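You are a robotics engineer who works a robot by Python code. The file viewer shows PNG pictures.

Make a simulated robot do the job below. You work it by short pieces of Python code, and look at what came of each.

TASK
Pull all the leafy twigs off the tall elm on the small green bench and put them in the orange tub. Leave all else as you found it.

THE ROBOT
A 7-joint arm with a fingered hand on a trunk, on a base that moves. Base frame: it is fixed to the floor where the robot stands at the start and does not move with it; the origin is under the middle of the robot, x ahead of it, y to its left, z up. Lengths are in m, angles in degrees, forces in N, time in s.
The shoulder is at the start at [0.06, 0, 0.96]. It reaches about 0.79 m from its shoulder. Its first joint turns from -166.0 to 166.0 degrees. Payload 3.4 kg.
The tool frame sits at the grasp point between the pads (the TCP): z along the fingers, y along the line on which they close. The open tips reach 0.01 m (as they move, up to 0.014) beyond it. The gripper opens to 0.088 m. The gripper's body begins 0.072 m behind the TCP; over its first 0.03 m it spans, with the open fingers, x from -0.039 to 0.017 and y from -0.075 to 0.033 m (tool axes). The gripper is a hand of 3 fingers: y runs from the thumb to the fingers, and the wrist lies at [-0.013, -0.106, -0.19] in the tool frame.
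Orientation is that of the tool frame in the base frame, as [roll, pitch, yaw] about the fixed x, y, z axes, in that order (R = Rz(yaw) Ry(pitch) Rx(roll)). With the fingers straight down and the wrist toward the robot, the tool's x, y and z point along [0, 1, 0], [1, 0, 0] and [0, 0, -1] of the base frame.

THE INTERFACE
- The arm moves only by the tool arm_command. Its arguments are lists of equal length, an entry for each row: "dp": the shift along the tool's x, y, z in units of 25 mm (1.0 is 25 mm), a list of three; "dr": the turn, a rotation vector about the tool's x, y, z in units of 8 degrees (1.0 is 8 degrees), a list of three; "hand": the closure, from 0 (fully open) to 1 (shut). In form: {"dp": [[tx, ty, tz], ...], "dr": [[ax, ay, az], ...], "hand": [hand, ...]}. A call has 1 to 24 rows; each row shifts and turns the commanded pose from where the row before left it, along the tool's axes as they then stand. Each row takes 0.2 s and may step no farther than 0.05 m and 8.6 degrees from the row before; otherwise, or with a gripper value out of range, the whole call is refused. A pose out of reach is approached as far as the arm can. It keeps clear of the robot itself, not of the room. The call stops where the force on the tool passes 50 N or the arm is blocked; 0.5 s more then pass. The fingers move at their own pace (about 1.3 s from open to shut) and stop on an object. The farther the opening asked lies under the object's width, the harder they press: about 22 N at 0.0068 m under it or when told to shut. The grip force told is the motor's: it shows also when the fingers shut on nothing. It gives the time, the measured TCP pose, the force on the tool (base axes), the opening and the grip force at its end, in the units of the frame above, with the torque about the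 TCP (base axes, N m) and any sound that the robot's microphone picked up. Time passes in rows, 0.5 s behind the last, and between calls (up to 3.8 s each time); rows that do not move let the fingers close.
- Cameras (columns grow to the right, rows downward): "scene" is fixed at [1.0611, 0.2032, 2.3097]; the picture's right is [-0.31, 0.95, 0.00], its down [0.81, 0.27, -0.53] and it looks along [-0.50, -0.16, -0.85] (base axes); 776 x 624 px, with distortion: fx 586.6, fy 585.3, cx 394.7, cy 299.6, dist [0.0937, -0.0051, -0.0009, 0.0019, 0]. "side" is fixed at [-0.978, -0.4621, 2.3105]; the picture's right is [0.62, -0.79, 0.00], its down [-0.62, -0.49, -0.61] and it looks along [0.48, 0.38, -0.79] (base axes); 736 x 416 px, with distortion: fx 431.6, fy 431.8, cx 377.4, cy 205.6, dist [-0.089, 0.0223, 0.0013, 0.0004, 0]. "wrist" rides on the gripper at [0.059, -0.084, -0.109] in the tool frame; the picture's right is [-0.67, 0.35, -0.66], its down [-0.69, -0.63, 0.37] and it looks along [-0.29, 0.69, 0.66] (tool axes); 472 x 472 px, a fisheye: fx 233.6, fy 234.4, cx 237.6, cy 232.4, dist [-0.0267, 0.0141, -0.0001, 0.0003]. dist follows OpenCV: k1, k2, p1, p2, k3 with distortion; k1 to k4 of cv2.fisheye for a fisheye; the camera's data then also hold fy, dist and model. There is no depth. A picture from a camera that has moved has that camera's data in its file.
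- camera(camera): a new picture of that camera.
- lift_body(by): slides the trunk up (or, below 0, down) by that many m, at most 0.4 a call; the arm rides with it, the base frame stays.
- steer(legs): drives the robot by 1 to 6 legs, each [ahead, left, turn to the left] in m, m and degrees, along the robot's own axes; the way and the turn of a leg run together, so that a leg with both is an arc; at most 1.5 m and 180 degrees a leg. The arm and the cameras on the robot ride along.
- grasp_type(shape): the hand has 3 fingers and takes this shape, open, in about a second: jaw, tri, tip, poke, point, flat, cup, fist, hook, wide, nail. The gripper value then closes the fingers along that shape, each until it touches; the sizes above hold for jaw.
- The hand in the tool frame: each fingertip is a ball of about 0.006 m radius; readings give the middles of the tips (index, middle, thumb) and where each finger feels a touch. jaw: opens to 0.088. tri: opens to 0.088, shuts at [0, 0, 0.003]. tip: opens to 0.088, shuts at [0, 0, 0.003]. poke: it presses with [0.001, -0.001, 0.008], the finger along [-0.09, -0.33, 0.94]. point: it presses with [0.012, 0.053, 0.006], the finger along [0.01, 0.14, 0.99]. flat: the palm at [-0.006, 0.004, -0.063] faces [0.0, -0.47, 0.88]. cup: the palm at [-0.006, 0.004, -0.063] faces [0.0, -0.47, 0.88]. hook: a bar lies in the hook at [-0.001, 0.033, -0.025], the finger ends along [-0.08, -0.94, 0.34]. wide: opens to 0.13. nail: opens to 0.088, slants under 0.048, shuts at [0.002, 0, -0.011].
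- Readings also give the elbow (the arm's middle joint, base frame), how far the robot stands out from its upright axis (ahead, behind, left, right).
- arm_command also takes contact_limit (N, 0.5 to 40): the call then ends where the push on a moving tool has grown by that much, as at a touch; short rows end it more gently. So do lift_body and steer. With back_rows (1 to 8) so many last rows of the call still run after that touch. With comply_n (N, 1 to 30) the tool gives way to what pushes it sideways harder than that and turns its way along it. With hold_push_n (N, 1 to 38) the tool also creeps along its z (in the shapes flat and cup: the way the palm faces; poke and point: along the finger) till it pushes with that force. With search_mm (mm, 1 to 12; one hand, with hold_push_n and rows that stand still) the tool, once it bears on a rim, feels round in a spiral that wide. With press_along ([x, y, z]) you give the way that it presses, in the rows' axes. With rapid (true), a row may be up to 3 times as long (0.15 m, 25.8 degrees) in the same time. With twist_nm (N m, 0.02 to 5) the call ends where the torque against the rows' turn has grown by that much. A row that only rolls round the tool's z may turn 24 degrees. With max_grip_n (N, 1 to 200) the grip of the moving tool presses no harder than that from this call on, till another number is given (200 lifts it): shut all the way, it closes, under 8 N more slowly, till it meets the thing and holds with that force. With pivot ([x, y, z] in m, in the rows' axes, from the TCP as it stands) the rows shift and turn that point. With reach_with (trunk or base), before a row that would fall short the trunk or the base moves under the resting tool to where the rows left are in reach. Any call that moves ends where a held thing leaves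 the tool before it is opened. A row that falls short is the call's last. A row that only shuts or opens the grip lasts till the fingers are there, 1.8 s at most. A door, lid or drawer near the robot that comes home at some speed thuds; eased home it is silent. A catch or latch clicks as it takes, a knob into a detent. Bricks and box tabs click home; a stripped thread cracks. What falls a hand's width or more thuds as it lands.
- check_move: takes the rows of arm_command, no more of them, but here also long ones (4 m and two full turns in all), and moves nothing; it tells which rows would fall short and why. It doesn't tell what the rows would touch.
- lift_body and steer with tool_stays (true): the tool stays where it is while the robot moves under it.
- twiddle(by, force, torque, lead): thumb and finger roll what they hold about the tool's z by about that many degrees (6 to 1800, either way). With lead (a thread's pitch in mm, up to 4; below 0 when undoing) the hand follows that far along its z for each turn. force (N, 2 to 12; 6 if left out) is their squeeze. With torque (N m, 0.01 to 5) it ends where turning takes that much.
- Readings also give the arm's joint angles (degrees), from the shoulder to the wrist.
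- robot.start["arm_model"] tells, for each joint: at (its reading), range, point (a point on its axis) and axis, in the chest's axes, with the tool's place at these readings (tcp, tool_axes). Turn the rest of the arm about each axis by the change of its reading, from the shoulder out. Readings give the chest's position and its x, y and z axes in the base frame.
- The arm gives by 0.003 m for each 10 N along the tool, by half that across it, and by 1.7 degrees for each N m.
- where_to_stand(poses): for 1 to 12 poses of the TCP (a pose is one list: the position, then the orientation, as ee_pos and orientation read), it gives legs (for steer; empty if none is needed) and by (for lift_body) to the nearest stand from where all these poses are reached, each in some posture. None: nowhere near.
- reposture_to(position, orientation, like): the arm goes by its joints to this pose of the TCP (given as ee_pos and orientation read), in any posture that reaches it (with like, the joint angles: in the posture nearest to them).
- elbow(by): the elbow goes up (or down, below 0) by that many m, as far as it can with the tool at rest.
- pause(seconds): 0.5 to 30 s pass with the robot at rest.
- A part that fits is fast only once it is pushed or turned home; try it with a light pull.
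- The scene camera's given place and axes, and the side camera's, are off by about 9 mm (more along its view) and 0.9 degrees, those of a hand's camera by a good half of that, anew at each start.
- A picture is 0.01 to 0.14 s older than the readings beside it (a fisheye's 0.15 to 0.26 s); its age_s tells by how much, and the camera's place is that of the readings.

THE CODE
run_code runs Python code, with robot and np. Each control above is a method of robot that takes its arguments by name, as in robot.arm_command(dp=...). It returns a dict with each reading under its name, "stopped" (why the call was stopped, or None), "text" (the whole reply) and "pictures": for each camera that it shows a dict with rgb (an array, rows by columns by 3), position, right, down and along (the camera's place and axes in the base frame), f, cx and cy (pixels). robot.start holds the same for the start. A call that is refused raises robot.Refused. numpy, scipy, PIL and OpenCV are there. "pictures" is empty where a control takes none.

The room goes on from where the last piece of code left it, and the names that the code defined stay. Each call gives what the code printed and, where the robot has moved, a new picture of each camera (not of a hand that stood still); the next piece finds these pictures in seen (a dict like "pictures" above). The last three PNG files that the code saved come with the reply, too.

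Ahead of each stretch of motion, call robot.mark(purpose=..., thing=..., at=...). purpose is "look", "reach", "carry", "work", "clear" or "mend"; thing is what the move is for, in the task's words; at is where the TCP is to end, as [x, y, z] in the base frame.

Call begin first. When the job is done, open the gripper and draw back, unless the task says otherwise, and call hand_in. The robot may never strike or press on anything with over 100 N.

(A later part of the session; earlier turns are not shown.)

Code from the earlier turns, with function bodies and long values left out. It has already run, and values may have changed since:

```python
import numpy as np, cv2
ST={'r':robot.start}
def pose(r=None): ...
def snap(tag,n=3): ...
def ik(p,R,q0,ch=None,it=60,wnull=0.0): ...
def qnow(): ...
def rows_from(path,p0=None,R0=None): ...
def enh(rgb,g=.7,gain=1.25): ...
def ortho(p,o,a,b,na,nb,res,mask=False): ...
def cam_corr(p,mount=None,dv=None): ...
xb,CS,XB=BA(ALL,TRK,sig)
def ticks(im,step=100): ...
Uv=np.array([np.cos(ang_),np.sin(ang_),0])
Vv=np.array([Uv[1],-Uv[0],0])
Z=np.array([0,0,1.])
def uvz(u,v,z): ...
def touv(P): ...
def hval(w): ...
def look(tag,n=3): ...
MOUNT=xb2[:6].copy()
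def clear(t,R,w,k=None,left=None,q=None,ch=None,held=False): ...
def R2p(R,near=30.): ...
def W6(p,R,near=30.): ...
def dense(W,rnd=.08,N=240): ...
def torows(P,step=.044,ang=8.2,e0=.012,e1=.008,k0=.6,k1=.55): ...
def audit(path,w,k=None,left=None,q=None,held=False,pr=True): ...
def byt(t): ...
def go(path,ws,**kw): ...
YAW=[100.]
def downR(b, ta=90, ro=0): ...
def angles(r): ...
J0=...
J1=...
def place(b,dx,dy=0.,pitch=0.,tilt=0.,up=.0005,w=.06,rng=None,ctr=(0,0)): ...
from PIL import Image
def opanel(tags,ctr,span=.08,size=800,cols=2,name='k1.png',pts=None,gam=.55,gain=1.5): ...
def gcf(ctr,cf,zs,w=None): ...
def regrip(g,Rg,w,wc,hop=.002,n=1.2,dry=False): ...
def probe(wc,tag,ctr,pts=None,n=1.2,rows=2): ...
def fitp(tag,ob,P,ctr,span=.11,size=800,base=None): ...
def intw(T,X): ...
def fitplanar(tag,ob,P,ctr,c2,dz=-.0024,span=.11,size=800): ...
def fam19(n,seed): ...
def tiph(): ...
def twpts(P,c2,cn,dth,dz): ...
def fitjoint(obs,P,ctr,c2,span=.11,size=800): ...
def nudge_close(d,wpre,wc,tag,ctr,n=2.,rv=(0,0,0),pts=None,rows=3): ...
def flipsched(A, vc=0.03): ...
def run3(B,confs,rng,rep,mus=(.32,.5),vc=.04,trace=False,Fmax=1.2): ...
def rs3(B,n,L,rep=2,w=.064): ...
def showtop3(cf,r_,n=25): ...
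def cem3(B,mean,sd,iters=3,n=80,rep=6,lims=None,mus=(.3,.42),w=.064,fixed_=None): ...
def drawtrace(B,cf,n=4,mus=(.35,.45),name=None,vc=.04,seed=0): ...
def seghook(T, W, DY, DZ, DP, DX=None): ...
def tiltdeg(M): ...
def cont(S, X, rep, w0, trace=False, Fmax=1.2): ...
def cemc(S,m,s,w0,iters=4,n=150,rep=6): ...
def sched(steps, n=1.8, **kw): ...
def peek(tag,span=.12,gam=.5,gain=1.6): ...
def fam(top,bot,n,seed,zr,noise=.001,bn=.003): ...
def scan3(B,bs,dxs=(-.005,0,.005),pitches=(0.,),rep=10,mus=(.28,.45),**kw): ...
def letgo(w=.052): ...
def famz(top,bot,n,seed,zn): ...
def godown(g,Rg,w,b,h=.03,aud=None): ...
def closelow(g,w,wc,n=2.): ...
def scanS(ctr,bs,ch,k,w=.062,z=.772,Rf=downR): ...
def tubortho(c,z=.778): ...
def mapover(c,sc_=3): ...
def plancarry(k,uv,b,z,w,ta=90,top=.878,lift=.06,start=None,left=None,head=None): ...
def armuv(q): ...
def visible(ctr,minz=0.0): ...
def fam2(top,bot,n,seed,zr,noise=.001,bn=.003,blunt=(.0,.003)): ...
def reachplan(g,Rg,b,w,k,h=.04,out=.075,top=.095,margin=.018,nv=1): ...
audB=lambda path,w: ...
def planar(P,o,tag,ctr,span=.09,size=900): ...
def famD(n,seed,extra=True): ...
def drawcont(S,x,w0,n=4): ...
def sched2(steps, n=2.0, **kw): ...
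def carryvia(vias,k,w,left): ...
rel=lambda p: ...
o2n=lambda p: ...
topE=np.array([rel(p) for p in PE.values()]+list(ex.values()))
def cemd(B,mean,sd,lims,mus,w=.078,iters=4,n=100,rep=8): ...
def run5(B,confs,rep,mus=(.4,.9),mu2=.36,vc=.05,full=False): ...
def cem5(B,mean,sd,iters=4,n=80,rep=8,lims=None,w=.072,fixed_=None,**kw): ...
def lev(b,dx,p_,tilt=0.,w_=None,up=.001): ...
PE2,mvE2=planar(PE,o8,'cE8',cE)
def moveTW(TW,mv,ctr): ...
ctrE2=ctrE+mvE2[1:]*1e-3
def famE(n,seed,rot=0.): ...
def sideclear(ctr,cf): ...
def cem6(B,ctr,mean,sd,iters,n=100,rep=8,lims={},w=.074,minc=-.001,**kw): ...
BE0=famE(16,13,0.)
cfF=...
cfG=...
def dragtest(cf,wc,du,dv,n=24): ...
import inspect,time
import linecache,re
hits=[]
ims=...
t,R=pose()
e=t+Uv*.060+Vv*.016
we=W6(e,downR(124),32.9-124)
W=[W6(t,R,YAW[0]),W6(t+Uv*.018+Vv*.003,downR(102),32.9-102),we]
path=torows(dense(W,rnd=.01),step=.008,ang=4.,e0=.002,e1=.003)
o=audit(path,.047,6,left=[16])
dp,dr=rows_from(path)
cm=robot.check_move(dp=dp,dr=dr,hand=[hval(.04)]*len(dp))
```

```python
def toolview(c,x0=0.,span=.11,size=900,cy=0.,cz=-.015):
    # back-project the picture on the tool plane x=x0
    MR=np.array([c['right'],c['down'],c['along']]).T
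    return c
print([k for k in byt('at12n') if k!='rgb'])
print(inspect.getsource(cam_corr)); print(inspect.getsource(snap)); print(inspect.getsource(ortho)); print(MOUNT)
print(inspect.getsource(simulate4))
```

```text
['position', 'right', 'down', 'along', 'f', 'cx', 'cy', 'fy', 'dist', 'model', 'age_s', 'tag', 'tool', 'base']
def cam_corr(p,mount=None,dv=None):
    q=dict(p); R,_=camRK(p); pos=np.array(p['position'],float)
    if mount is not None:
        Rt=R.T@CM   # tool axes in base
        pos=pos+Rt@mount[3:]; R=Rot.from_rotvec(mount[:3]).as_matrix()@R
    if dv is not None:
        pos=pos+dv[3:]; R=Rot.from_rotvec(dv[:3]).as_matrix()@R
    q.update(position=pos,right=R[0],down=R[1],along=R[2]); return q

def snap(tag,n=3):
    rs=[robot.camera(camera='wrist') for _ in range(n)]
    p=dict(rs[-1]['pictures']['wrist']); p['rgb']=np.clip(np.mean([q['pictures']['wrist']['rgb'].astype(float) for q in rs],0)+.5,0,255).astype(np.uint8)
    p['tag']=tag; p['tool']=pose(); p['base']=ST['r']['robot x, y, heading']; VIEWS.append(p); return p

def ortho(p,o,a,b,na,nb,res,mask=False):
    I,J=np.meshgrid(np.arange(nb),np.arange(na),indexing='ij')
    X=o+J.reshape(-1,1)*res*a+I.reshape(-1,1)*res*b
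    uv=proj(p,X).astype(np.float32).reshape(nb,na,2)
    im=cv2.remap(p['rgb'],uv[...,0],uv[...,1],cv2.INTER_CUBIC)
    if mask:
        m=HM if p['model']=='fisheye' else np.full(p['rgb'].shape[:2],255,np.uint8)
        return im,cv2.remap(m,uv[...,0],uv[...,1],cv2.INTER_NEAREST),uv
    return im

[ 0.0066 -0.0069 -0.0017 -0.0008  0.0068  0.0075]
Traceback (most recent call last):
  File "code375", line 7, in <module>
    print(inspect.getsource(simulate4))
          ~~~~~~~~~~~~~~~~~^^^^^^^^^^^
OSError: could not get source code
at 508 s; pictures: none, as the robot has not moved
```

```python
ims=[]
for t_,x0 in (('ab12c',0),('ab12d',0),('at12n',0),('drag6',0)):
    c=byt(t_); t,R=c['tool']; o=t+R@np.array([x0,-.07,-.05]); im=enh(ortho(c,o,R[:,1],R[:,2],1400,700,.0001),.55,1.5)
    im=ticks(im,100); cv2.putText(im,t_,(4,690),0,.8,(255,255,0),2); ims.append(im)
Image.fromarray(np.vstack([np.hstack(ims[:2]),np.hstack(ims[2:])])).resize((2000,1000),Image.LANCZOS).save('k1.png')
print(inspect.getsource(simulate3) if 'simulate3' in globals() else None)
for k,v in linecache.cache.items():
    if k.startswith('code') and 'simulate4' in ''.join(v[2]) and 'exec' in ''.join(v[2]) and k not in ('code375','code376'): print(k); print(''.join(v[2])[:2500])
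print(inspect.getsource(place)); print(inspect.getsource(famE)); print(J0,J1)
```

```text
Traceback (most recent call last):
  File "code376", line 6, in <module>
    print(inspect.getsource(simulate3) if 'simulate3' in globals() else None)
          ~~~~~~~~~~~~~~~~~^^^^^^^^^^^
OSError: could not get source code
at 508 s; pictures: k1.png
```

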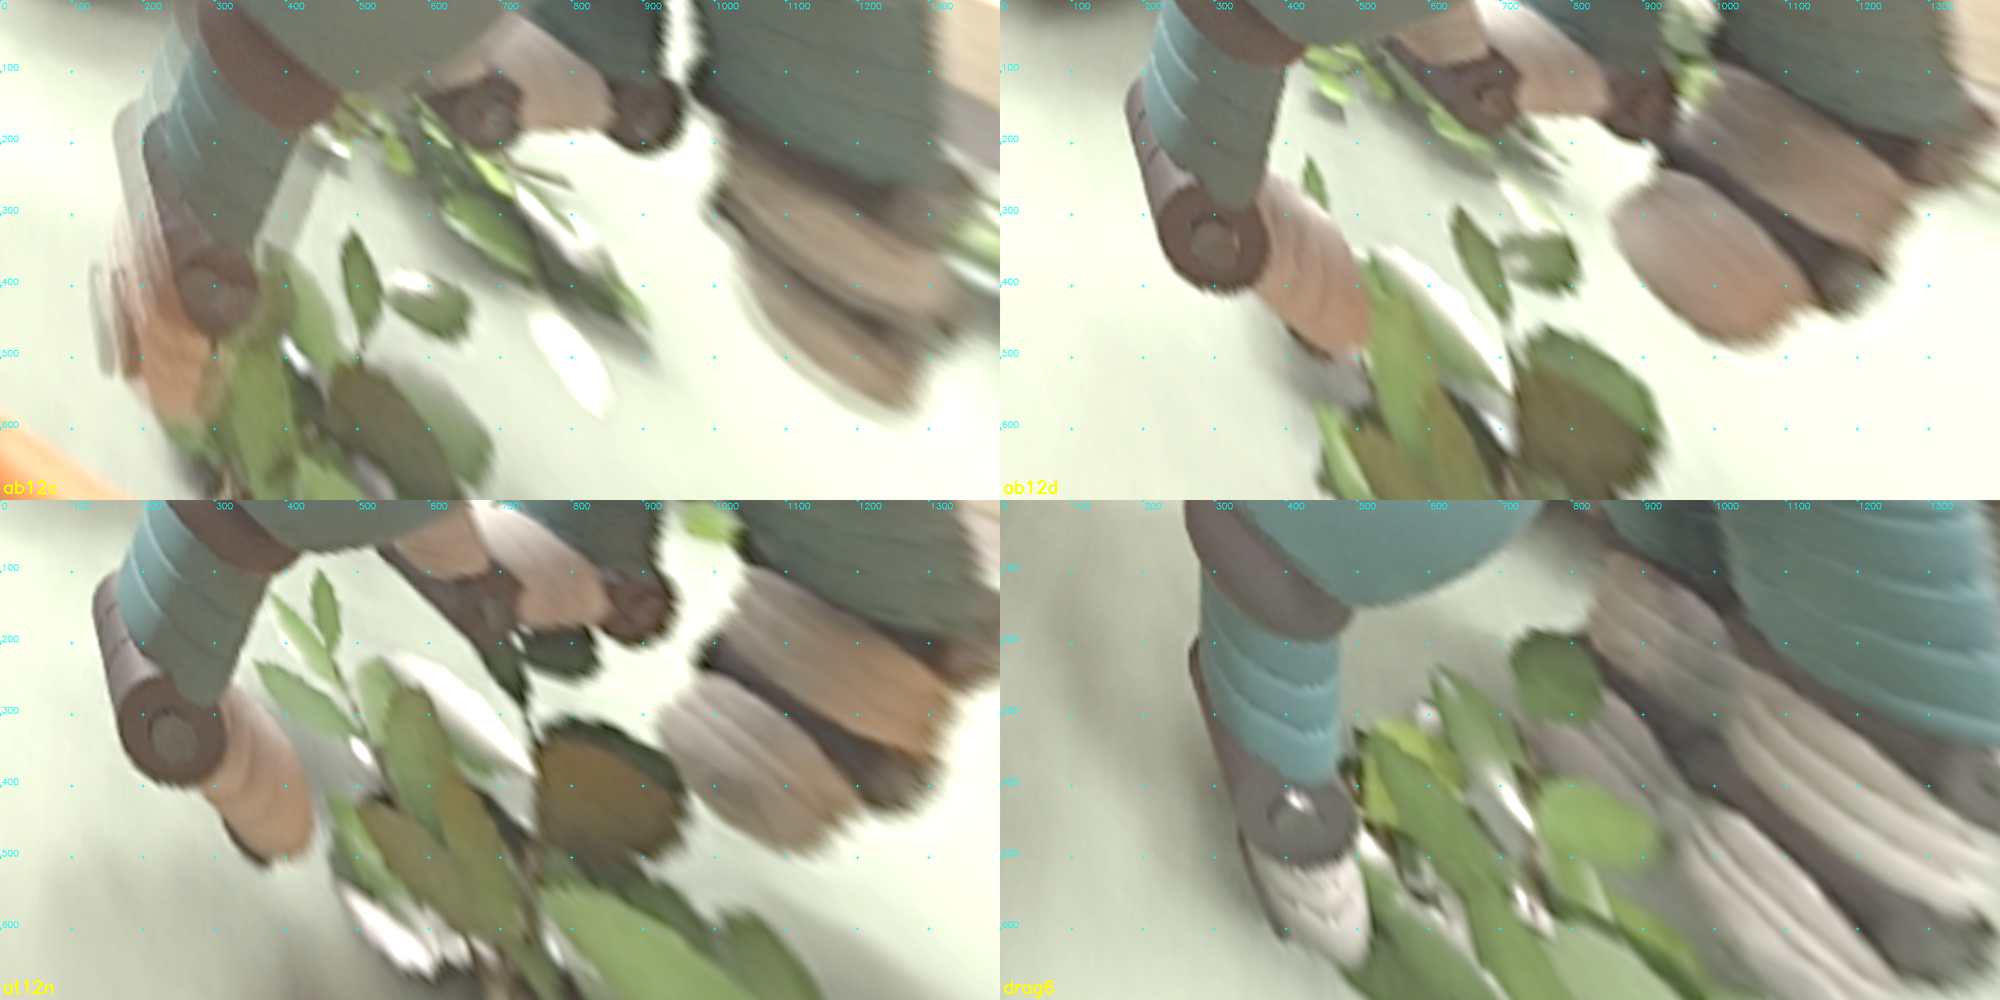

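```python
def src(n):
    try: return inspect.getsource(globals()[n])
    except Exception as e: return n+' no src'
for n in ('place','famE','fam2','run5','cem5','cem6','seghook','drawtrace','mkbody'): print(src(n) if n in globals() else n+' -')
print(cfG,cfF); print({k:np.round(v,1).tolist() for k,v in topE.items()})
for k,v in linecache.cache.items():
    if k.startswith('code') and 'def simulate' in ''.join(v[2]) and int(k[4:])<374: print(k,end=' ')
```

```text
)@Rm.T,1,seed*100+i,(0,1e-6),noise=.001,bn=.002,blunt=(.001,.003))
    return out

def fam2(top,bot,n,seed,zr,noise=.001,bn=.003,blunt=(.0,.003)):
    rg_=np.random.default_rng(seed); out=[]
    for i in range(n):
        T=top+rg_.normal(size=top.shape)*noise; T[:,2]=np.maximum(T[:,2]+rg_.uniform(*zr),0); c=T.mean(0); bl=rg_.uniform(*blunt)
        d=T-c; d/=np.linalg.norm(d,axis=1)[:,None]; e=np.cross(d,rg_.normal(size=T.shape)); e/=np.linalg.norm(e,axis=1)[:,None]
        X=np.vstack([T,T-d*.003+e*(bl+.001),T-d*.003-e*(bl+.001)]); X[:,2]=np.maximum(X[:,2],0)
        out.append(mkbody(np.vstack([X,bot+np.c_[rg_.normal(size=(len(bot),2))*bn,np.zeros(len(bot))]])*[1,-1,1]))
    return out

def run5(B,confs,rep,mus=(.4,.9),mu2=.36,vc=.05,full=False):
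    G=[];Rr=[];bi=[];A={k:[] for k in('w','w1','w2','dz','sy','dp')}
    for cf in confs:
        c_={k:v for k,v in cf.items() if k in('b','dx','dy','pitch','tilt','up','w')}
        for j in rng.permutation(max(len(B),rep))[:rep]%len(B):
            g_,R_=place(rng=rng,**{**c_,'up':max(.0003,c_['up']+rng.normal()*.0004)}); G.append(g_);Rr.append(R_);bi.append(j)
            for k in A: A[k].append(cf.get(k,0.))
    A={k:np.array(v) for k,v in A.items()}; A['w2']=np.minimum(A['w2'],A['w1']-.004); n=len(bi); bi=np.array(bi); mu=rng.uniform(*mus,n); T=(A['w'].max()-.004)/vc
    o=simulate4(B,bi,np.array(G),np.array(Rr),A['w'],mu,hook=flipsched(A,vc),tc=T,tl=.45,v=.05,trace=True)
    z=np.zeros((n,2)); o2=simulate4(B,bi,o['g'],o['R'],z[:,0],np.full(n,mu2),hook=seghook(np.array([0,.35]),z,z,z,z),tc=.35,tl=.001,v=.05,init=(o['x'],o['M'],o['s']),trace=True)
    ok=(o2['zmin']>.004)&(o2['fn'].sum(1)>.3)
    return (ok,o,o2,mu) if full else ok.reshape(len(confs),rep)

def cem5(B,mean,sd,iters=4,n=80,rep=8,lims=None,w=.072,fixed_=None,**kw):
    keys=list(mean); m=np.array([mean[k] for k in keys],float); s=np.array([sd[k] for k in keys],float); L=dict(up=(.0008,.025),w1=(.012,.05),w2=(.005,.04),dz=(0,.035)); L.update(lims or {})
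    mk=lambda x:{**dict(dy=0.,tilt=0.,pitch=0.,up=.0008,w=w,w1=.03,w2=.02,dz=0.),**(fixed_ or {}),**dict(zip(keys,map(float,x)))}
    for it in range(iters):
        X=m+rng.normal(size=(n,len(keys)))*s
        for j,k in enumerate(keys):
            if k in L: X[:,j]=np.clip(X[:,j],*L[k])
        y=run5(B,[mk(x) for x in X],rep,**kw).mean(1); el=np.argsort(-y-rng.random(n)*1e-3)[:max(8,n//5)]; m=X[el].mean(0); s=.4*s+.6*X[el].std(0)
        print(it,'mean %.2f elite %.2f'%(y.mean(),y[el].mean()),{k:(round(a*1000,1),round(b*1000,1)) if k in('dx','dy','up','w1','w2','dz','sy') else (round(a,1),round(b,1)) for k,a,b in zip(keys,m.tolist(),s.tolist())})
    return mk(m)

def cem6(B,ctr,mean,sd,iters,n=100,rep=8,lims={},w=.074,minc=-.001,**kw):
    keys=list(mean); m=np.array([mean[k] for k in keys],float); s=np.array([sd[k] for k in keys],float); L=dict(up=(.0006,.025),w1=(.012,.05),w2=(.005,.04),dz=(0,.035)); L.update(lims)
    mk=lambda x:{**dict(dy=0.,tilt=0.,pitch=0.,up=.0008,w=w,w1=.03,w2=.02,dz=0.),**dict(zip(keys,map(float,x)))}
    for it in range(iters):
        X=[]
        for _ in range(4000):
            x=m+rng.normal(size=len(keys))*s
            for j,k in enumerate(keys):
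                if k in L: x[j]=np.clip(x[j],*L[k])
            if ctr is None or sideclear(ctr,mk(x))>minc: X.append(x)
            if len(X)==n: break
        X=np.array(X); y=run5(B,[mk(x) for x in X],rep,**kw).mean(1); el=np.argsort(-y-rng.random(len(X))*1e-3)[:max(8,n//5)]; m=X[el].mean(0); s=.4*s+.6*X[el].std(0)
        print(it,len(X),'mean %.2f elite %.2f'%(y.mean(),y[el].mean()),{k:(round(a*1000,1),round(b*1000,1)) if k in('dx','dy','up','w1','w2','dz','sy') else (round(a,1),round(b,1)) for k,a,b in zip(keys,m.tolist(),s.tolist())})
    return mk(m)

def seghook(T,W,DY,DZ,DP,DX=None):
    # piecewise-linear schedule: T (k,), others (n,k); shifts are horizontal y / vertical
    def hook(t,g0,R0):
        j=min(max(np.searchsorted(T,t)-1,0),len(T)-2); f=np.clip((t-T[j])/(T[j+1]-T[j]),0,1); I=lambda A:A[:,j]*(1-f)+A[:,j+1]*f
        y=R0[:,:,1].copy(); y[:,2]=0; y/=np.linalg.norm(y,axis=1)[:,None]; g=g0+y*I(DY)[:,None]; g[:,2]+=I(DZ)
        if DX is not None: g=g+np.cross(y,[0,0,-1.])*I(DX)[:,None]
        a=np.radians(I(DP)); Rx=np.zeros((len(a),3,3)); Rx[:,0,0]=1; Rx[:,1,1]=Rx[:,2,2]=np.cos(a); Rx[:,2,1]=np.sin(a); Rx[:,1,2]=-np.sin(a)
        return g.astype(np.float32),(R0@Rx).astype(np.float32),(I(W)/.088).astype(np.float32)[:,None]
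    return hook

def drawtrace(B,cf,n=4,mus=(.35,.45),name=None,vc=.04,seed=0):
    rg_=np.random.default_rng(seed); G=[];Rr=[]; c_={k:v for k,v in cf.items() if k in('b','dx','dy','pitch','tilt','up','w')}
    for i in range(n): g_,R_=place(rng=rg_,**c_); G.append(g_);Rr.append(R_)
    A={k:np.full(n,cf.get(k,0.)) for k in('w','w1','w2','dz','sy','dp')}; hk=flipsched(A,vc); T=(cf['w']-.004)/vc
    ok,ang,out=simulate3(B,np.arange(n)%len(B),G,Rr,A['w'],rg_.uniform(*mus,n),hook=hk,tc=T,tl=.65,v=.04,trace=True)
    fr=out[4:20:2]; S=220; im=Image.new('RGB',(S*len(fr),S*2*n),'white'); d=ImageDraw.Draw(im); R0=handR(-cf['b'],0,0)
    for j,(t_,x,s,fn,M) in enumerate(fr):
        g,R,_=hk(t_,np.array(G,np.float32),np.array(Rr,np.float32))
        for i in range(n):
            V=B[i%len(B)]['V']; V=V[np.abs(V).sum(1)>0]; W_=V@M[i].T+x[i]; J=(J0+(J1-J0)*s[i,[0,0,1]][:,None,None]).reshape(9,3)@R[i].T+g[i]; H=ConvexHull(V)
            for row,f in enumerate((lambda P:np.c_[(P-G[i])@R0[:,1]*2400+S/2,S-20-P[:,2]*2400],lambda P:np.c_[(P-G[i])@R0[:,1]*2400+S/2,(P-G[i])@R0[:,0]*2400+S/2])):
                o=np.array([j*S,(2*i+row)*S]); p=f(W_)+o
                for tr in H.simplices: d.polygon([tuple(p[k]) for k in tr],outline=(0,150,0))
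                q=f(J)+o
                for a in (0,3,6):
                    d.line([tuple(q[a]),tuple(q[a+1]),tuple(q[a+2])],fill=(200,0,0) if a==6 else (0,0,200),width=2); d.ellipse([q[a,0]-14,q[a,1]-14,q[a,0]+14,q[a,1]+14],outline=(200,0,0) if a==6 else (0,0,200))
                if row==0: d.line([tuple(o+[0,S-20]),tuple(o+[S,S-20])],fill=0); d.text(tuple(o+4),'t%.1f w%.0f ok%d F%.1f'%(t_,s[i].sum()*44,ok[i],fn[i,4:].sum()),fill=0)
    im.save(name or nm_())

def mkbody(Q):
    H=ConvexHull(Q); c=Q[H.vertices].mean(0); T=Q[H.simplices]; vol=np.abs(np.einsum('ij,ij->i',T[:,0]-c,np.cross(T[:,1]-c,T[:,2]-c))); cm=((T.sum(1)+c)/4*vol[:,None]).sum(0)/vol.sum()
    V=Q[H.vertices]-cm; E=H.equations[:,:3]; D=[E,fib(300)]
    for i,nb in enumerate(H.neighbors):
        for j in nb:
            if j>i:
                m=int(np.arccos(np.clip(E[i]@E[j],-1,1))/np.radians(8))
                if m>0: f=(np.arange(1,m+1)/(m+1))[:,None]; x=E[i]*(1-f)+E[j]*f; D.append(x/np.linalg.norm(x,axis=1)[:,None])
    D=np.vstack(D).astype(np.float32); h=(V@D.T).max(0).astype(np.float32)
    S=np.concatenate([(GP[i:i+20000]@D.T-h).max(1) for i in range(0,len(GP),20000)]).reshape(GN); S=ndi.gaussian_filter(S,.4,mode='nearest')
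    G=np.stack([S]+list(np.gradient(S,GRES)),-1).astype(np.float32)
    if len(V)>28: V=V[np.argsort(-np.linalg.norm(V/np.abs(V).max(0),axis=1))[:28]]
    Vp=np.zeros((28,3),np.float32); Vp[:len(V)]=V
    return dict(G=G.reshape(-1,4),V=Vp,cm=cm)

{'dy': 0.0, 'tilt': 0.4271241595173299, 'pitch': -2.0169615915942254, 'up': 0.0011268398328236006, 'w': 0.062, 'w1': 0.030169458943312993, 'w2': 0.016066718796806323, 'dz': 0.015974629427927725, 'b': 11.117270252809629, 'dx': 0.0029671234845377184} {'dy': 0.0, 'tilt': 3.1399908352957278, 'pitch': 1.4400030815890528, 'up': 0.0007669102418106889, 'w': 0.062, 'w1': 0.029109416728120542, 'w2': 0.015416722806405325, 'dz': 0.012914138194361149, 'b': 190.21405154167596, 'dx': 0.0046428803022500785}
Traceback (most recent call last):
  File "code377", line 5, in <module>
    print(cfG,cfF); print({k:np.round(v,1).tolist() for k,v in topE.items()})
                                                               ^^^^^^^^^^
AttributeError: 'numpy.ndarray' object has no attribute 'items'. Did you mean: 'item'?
at 508 s; pictures: none, as the robot has not moved
```

```python
ctr0=uvz(.088,.299,.77); d=ctr0-uvz(*ctrE2,.77); P0={k:p+d for k,p in PE2.items()}
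obs=dict(stalk=(137,503),hub=(255,462),big=(160,257),big2=(240,160),white=(368,65),wh2=(492,97),m1=(650,190),bl=(742,385),low1=(500,240))
PE3,x3=planar(P0,obs,'drag6',ctr0)
opanel(['drag6'],ctr0,.11,1100,1,name='k1.png',pts=PE3)
print({k:(touv(p)*1000).round(1).tolist() for k,p in PE3.items()})
t,R=pose(); print('touch',[(touv(t+R@np.array(x))*1000).round(1).tolist() for x in ST['r']['touch'] if x])
```

```text
turn,du,dv [ 3.3  0.8 -4.4] {'stalk': [-2, 1], 'hub': [-6, -1], 'big': [0, -2], 'big2': [-1, 5], 'white': [-2, 9], 'wh2': [5, -3], 'm1': [-3, 6], 'bl': [1, -9], 'low1': [19, -5]}
{'L2': [99.2, 306.9, 770.3], 'big': [60.7, 278.2, 767.2], 'big2': [69.2, 268.7, 766.7], 'bl': [98.3, 297.2, 786.3], 'hub': [69.7, 299.4, 767.3], 'low1': [98.2, 275.8, 766.5], 'm1': [90.5, 281.8, 786.1], 'rear': [71.2, 314.9, 761.9], 'rear2': [82.2, 322.5, 765.9], 'stalk': [61.0, 302.7, 762.1], 'up2': [99.5, 315.3, 783.0], 'up3': [106.0, 294.7, 773.9], 'up4': [103.2, 282.7, 797.1], 'uptip': [90.8, 326.5, 777.4], 'wh2': [83.3, 269.6, 780.2], 'white': [79.0, 261.9, 770.8], 'yl': [91.5, 298.5, 779.8]}
touch [[95.0, 275.2, 768.9], [74.0, 316.7, 767.9]]
at 508 s; pictures: k1.png
```

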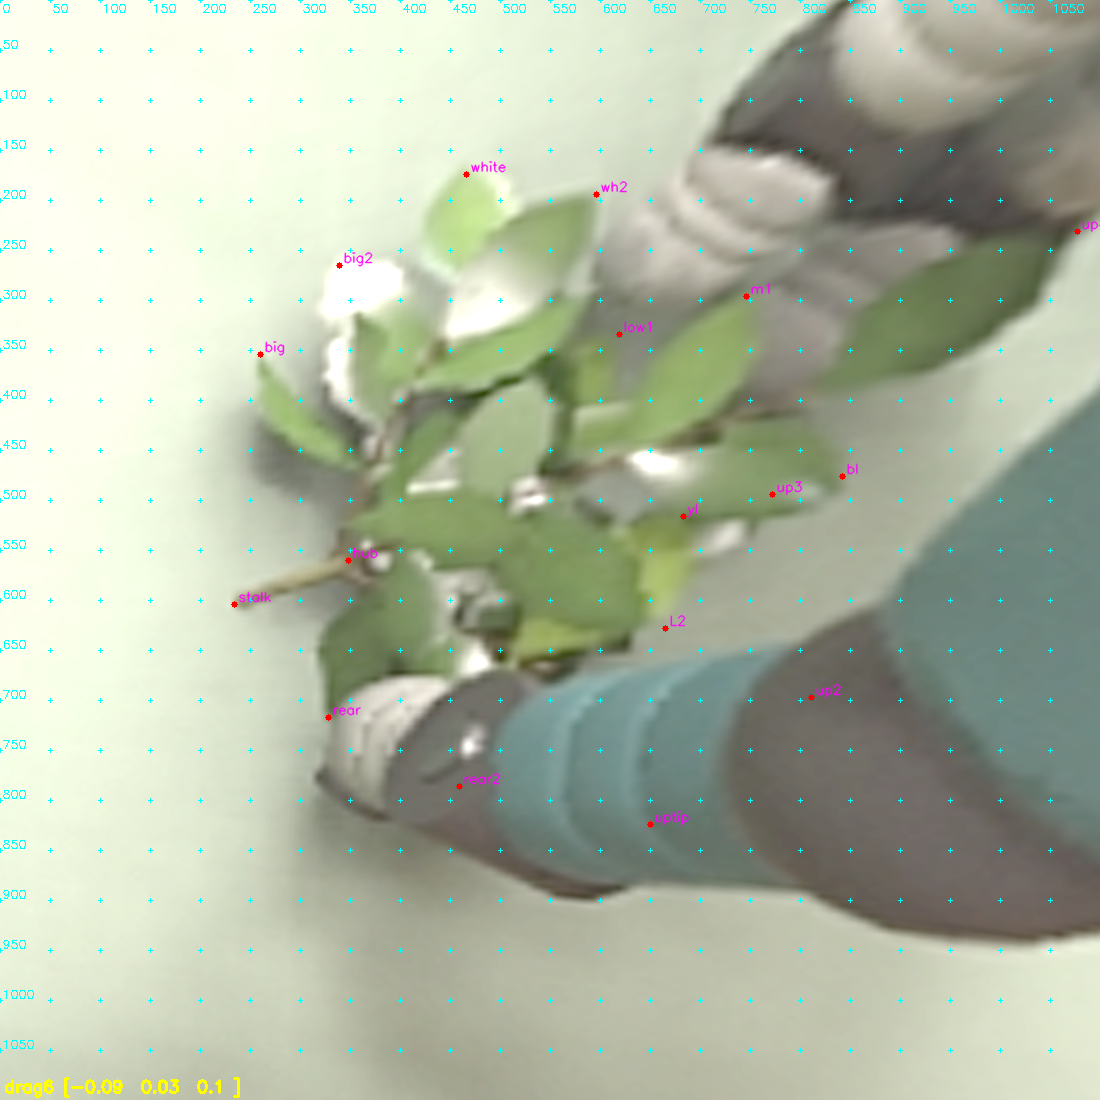

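```python
ctrE4=np.array([.088+x3[1]*1e-3,.299+x3[2]*1e-3]); rot4=-5.9+x3[0]; print(ctrE4,rot4)
t0=time.time(); ok=run5(BE0,[cfG,cfF],48,mus=(.35,.5)); print(ok.mean(1),time.time()-t0)
drawtrace(BE0,cfG,4,name='k1.png')
for cf in (cfG,cfF):
    g,Rg=gcf(ctrE4,dict(cf,b=cf['b']+rot4),.761); q,e=ik(g,Rg,qnow()); print(touv(g).round(4),np.degrees(q).round(),e,np.round(clear(g,Rg,.062,6,[16],q),3),np.round(clear(g+Z*.04,Rg,.062,6,[16],q),3))
```

```text
[0.0888 0.2946] -2.649337173798358
[0.8333 0.8958] 3.650468111038208
[0.0884 0.2976 0.7728] [-19.  19. -21. 120.  20.   4. -10.] 4.008422539590599e-05 [0.003 0.054 0.002] [0.012 0.081 0.042]
[0.0894 0.29   0.7724] [-17.  72. -52.  40.  42. 115. 172.] 0.006699598353665665 [ 0.067  0.073 -0.   ] [0.064 0.069 0.04 ]
at 508 s; pictures: k1.png
```

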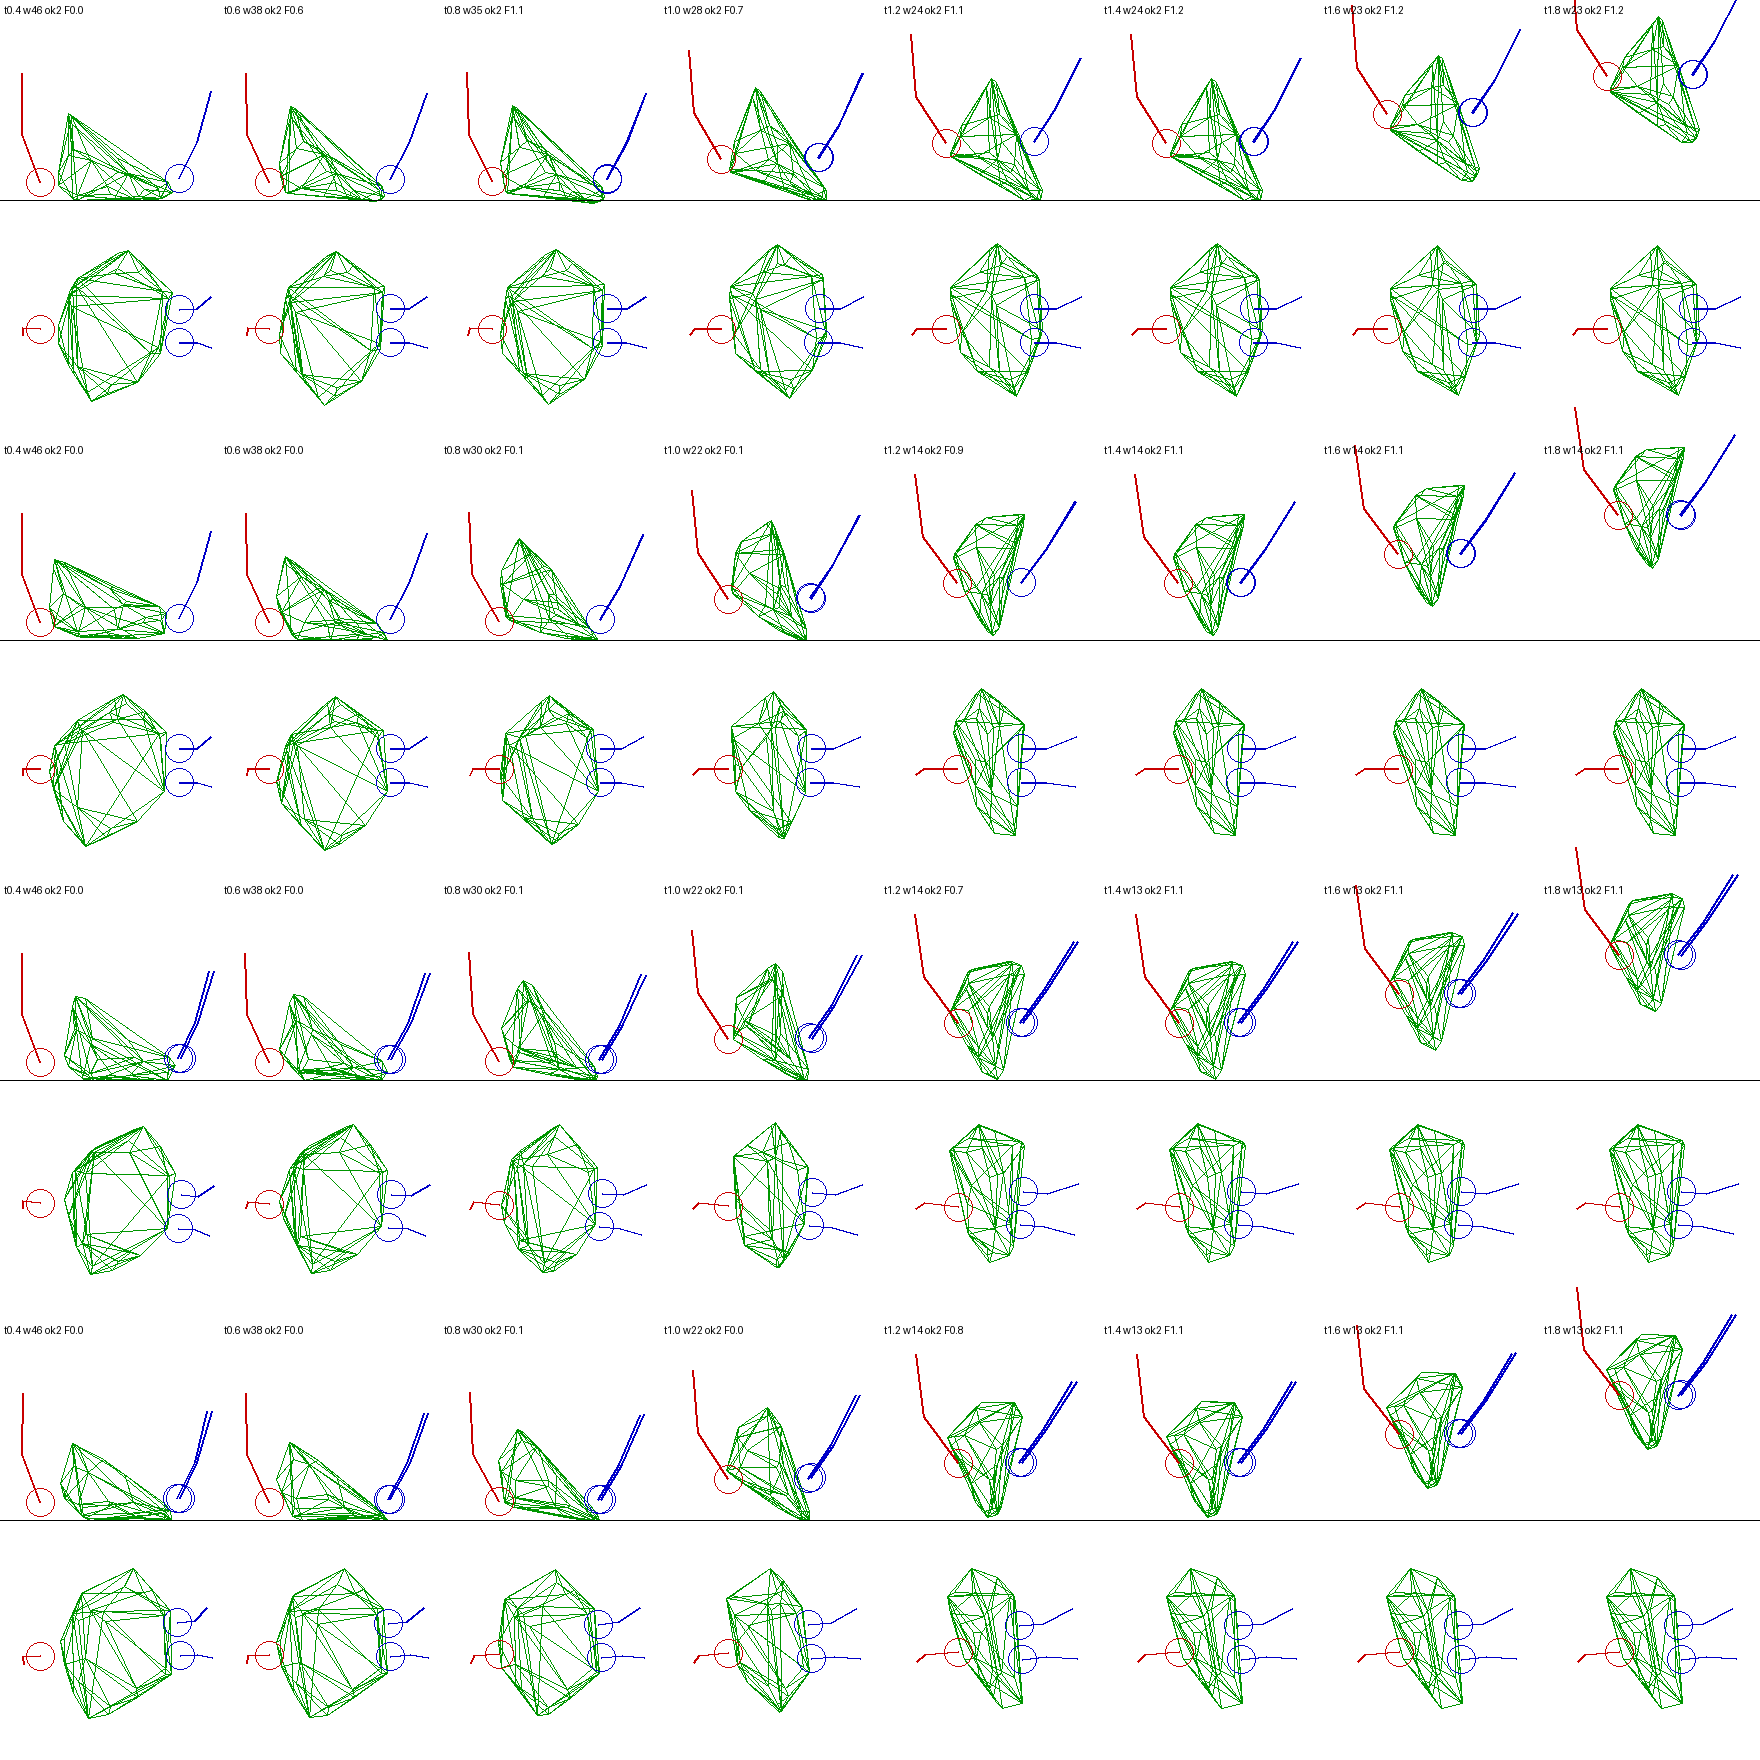

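```python
t,R=pose()
for rr in (10,15,20,25,30):
    g,Rg=gcf(ctrE4+[0,.006],dict(cfG,b=cfG['b']+rot4+rr),.761); q,e=ik(g,Rg,qnow()); print(rr,np.degrees(q).round(),np.round(clear(g,Rg,.062,6,[16],q),3),np.round(clear(g+Z*.04,Rg,.062,6,[16],q),3))
e=t+Vv*.006; we=W6(e,downR(151),32.9-151)
path=torows(dense([W6(t,R,YAW[0]),we]),step=.008,ang=4.6,e0=.002,e1=.003)
o=audit(path,.041,6,left=[16]); print(o[0].T.round(3),armuv(o[3]))
dp,dr=rows_from(path); cm=robot.check_move(dp=dp,dr=dr,hand=[hval(.04)]*len(dp)); print(cm['text'][:100])
if 'every row' in cm['text'] and o[0][:,0].min()>.01 and o[0][:,2].min()>0.001:
    robot.mark(purpose='mend',thing='fallen leafy twig',at=e.tolist())
    r=go(path+[path[-1]],.040,max_grip_n=2.); YAW[0]=we[3]; angles(r); print(tiph())
    ctr0=uvz(.089,.300,.77); c=look('turn6',3); opanel(['turn6'],ctr0,.09,900,1,name='k1.png')
```

```text
10 [-47.  26. -48. 119.  27.   7.   1.] [0.022 0.066 0.002] [0.027 0.091 0.042]
15 [-54.  31. -56. 118.  29.  10.   7.] [0.029 0.071 0.002] [0.031 0.095 0.042]
20 [-60.  35. -61. 117.  31.  13.  13.] [0.035 0.075 0.002] [0.036 0.098 0.042]
25 [-63.  40. -66. 116.  32.  17.  19.] [0.042 0.079 0.002] [0.041 0.1   0.042]
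30 [-66.  45. -69. 114.  33.  21.  25.] [0.047 0.084 0.002] [0.046 0.1   0.042]
rows 6 clear wood/leaf/room [0.079 0.065 0.001] at [0 0 2] ikerr 0.0001 jump 6 margin 4 [-30.  75. -67.  47.  38. 111. 135.]
[[0.079 0.079 0.08  0.081 0.082 0.083]
 [0.065 0.067 0.067 0.067 0.068 0.069]
 [0.002 0.001 0.001 0.001 0.002 0.002]] [[0.548 0.305 0.775]
 [0.548 0.306 0.928]
 [0.482 0.343 0.948]
 [0.31  0.404 0.981]
 [0.205 0.411 0.986]
 [0.001 0.364 0.963]
 [0.038 0.344 0.907]]
every row is in reach
fingertips at the last pose, as now bent (base frame): [[0.87, -0.458, 0.769],
go: t 510.0 None err mm [ 2.1 -1.1  1.3] deg 0.2 w 0.0401 grip 0.8 q [-30.  78. -72.  46.  43. 113. 133.] [] {'touch': [[0.004, 0.0202, 0.0042], None, [-0.0011, -0.0246, 0.0047]]}
w 0.0401 grip 0.8 F None z 0.7742
   index {'p': [4.0, 20.2, 4.2], 'lat': -14, 'down': 4}
   middle None
   thumb {'p': [-1.1, -24.6, 4.7], 'lat': -10, 'down': 29}
[770.4 771.3 772. ]
at 510 s; pictures: scene, wrist, side, k1.png
```

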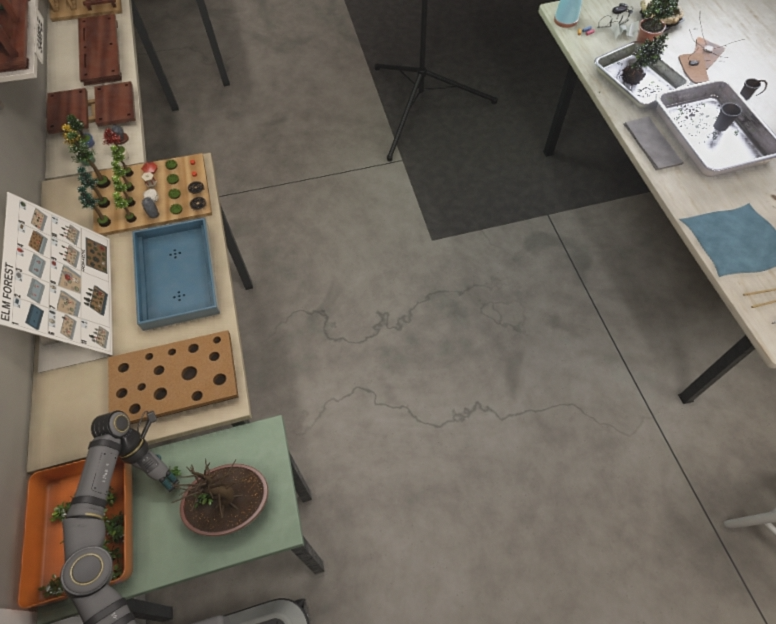

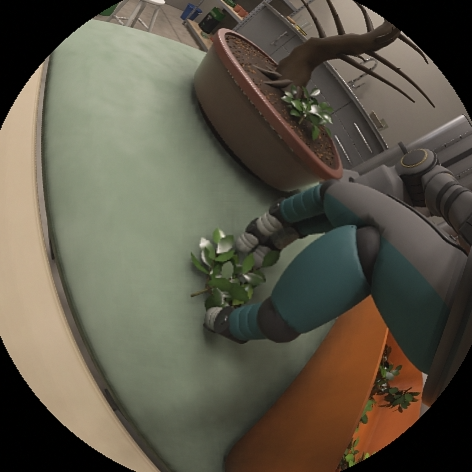

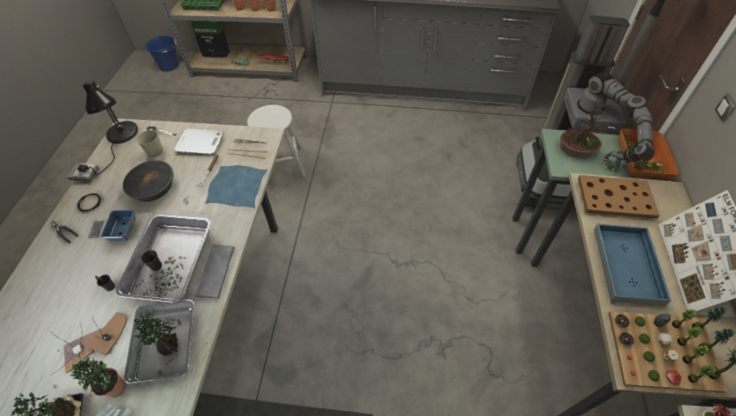

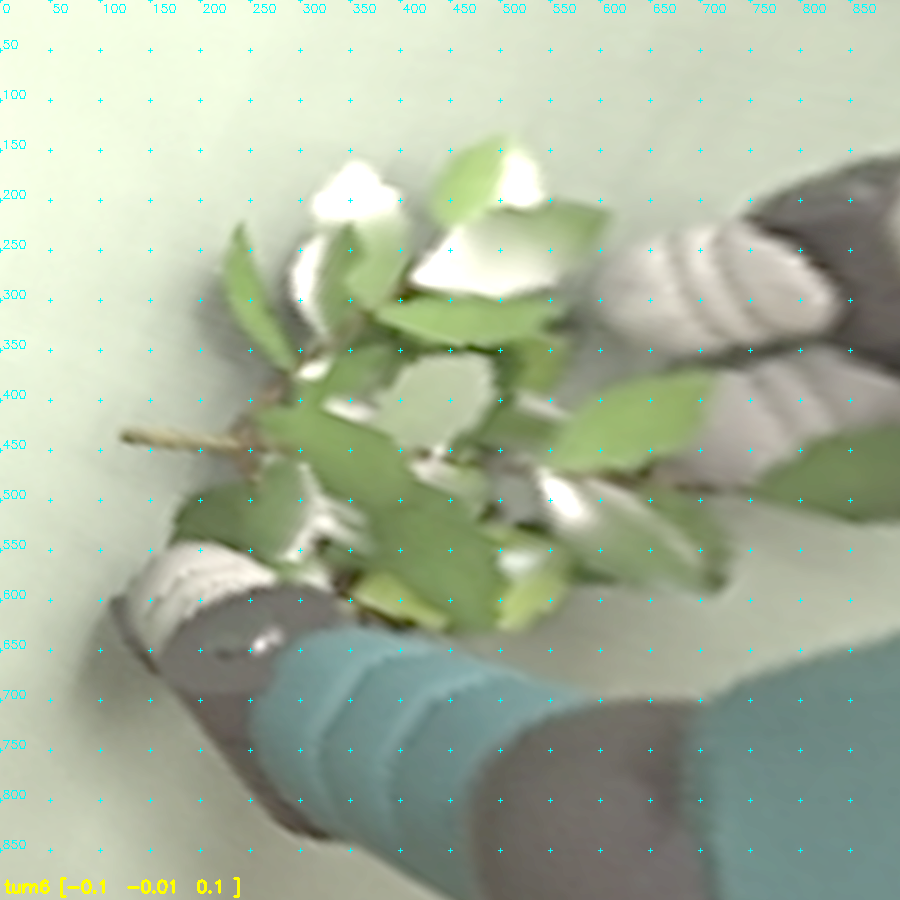

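```python
def rotP(P,c0,c1,a):
    a=np.radians(a); M=np.array([[np.cos(a),-np.sin(a)],[np.sin(a),np.cos(a)]]); return {k:uvz(*(M@(touv(p)[:2]-c0)+c1),p[2]) for k,p in P.items()}
P0=rotP(PE2,np.array(ctrE2),np.array([.089,.300]),28)
obs=dict(stalk=(122,435),hub=(250,450),big=(241,224),big2=(357,158),white=(510,135),wh2=(612,212),m1=(712,370),bl=(725,585),low1=(568,335))
PE5,x5=planar(P0,obs,'turn6',ctr0); ctrE5=np.array([.089+x5[1]*1e-3,.300+x5[2]*1e-3]); rot5=-5.9+28+x5[0]; print(ctrE5,rot5)
bG=cfG['b']+rot5; g,Rg=gcf(ctrE5,dict(cfG,b=bG),.761); wg=W6(g,Rg,32.9-bG); t,R=pose(); w0=W6(t,R,YAW[0])
W=[w0,w0+np.r_[0,0,.034,3,0,0],W6(uvz(.088,.303,.822),downR(95),32.9-95),wg+np.r_[0,0,.042,0,0,0]]
path=torows(dense(W,rnd=.012),step=.02,e0=.006,e1=.006); ws=[.052]+[.062]*(len(path)-1)
o=audit(path,ws,6,left=[16]); print(o[0].T.round(3)); print([(touv(p).round(3).tolist(),round(32.9-R2p(R_,-60)[0])) for p,R_ in path])
dp,dr=rows_from(path); print(robot.check_move(dp=dp,dr=dr,hand=[hval(x) for x in ws])['text'][:200])
```

```text
turn,du,dv [-1.6  0.6  2.7] {'stalk': [-2, 0], 'hub': [-8, -7], 'big': [1, -5], 'big2': [-7, 9], 'white': [-8, 1], 'wh2': [3, 2], 'm1': [2, 2], 'bl': [6, -9], 'low1': [12, 6]}
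[0.0896 0.3027] 20.48323879167326
rows 17 clear wood/leaf/room [ 0.041  0.057 -0.038] at [16  5 16] ikerr 0.0002 jump 12 margin 1 [-74.  75. -96. 115.  83.  50. -14.]
[[ 0.079  0.072  0.066  0.063  0.062  0.061  0.062  0.063  0.064  0.066  0.067  0.066  0.062  0.057  0.051  0.046  0.041]
 [ 0.065  0.06   0.059  0.059  0.058  0.057  0.059  0.062  0.066  0.07   0.075  0.08   0.087  0.093  0.099  0.1    0.1  ]
 [ 0.011  0.025  0.032  0.032  0.031  0.031  0.033  0.026  0.021  0.015  0.008  0.001 -0.007 -0.015 -0.023 -0.031 -0.038]]
[([0.088, 0.304, 0.782], 150), ([0.088, 0.304, 0.796], 148), ([0.088, 0.304, 0.809], 141), ([0.088, 0.303, 0.812], 133), ([0.088, 0.303, 0.814], 125), ([0.088, 0.303, 0.816], 118), ([0.088, 0.303, 0.818], 110), ([0.088, 0.303, 0.82], 102), ([0.088, 0.303, 0.821], 94), ([0.088, 0.303, 0.821], 86), ([0.088, 0.304, 0.82], 78), ([0.088, 0.304, 0.819], 71), ([0.088, 0.304, 0.818], 63), ([0.088, 0.304, 0.817], 55), ([0.088, 0.305, 0.817], 47), ([0.088, 0.305, 0.816], 39), ([0.088, 0.305, 0.815], 32)]
every row is in reach
fingertips at the last pose, as now bent (base frame): [[0.839, -0.489, 0.811], [0.839, -0.475, 0.811], [0.892, -0.483, 0.809]]
at 510 s; pictures: scene, wrist, side
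```

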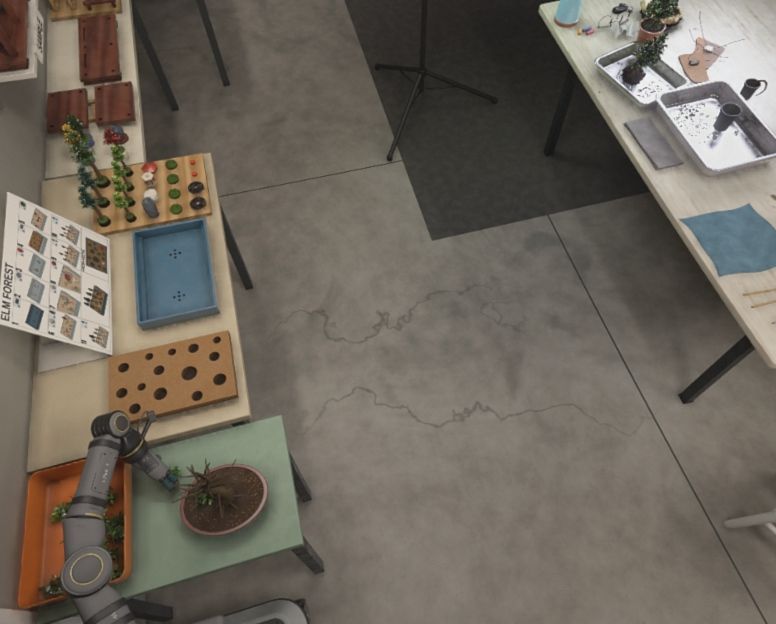

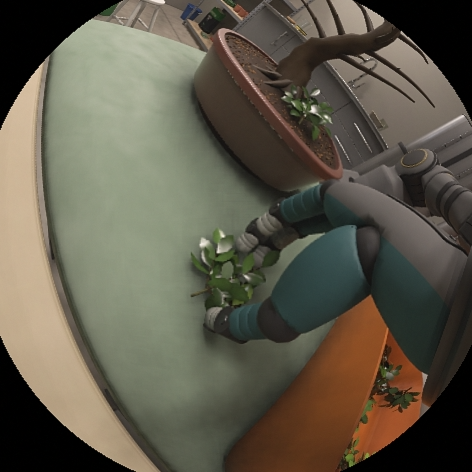

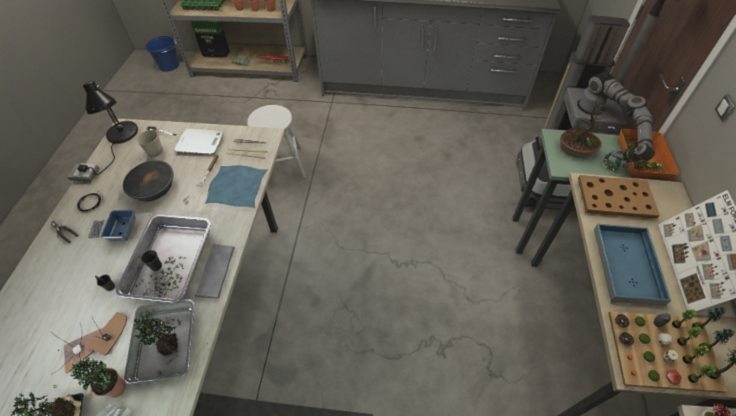

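```python
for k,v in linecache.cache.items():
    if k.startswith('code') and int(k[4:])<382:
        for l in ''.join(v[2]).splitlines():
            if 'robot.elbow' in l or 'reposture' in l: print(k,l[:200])
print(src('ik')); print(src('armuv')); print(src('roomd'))
print(armuv(o[3]))
```

```text
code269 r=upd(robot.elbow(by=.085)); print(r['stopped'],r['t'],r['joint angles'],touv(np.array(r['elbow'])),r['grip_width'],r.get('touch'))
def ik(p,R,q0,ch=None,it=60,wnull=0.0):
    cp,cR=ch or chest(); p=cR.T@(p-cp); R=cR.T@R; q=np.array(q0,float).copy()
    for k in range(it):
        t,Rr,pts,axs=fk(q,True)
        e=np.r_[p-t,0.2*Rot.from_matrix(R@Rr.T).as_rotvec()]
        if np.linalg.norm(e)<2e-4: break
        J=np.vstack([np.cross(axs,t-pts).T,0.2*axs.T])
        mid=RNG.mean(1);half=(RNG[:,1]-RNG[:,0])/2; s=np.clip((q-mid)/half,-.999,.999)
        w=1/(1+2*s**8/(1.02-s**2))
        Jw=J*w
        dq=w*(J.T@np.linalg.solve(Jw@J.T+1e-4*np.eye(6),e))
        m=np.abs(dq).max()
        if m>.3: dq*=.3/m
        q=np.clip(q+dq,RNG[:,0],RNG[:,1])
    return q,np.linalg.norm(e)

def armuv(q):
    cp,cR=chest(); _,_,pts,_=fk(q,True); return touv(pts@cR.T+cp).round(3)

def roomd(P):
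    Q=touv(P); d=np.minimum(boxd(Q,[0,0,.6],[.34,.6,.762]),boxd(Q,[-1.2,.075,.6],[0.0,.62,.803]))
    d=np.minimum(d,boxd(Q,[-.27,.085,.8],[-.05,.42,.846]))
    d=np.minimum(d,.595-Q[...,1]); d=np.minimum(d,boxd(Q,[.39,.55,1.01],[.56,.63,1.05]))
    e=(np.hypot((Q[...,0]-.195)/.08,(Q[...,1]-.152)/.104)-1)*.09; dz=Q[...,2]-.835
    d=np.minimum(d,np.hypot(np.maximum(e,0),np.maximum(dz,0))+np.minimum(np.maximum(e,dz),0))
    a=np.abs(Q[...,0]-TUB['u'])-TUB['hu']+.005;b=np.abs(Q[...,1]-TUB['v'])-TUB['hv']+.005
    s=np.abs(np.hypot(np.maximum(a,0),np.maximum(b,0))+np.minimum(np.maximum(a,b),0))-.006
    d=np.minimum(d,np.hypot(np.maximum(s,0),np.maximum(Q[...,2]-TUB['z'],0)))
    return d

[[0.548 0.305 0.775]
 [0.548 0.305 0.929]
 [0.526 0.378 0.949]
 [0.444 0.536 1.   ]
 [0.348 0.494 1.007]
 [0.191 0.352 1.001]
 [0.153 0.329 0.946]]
at 510 s; pictures: none, as the robot has not moved
```

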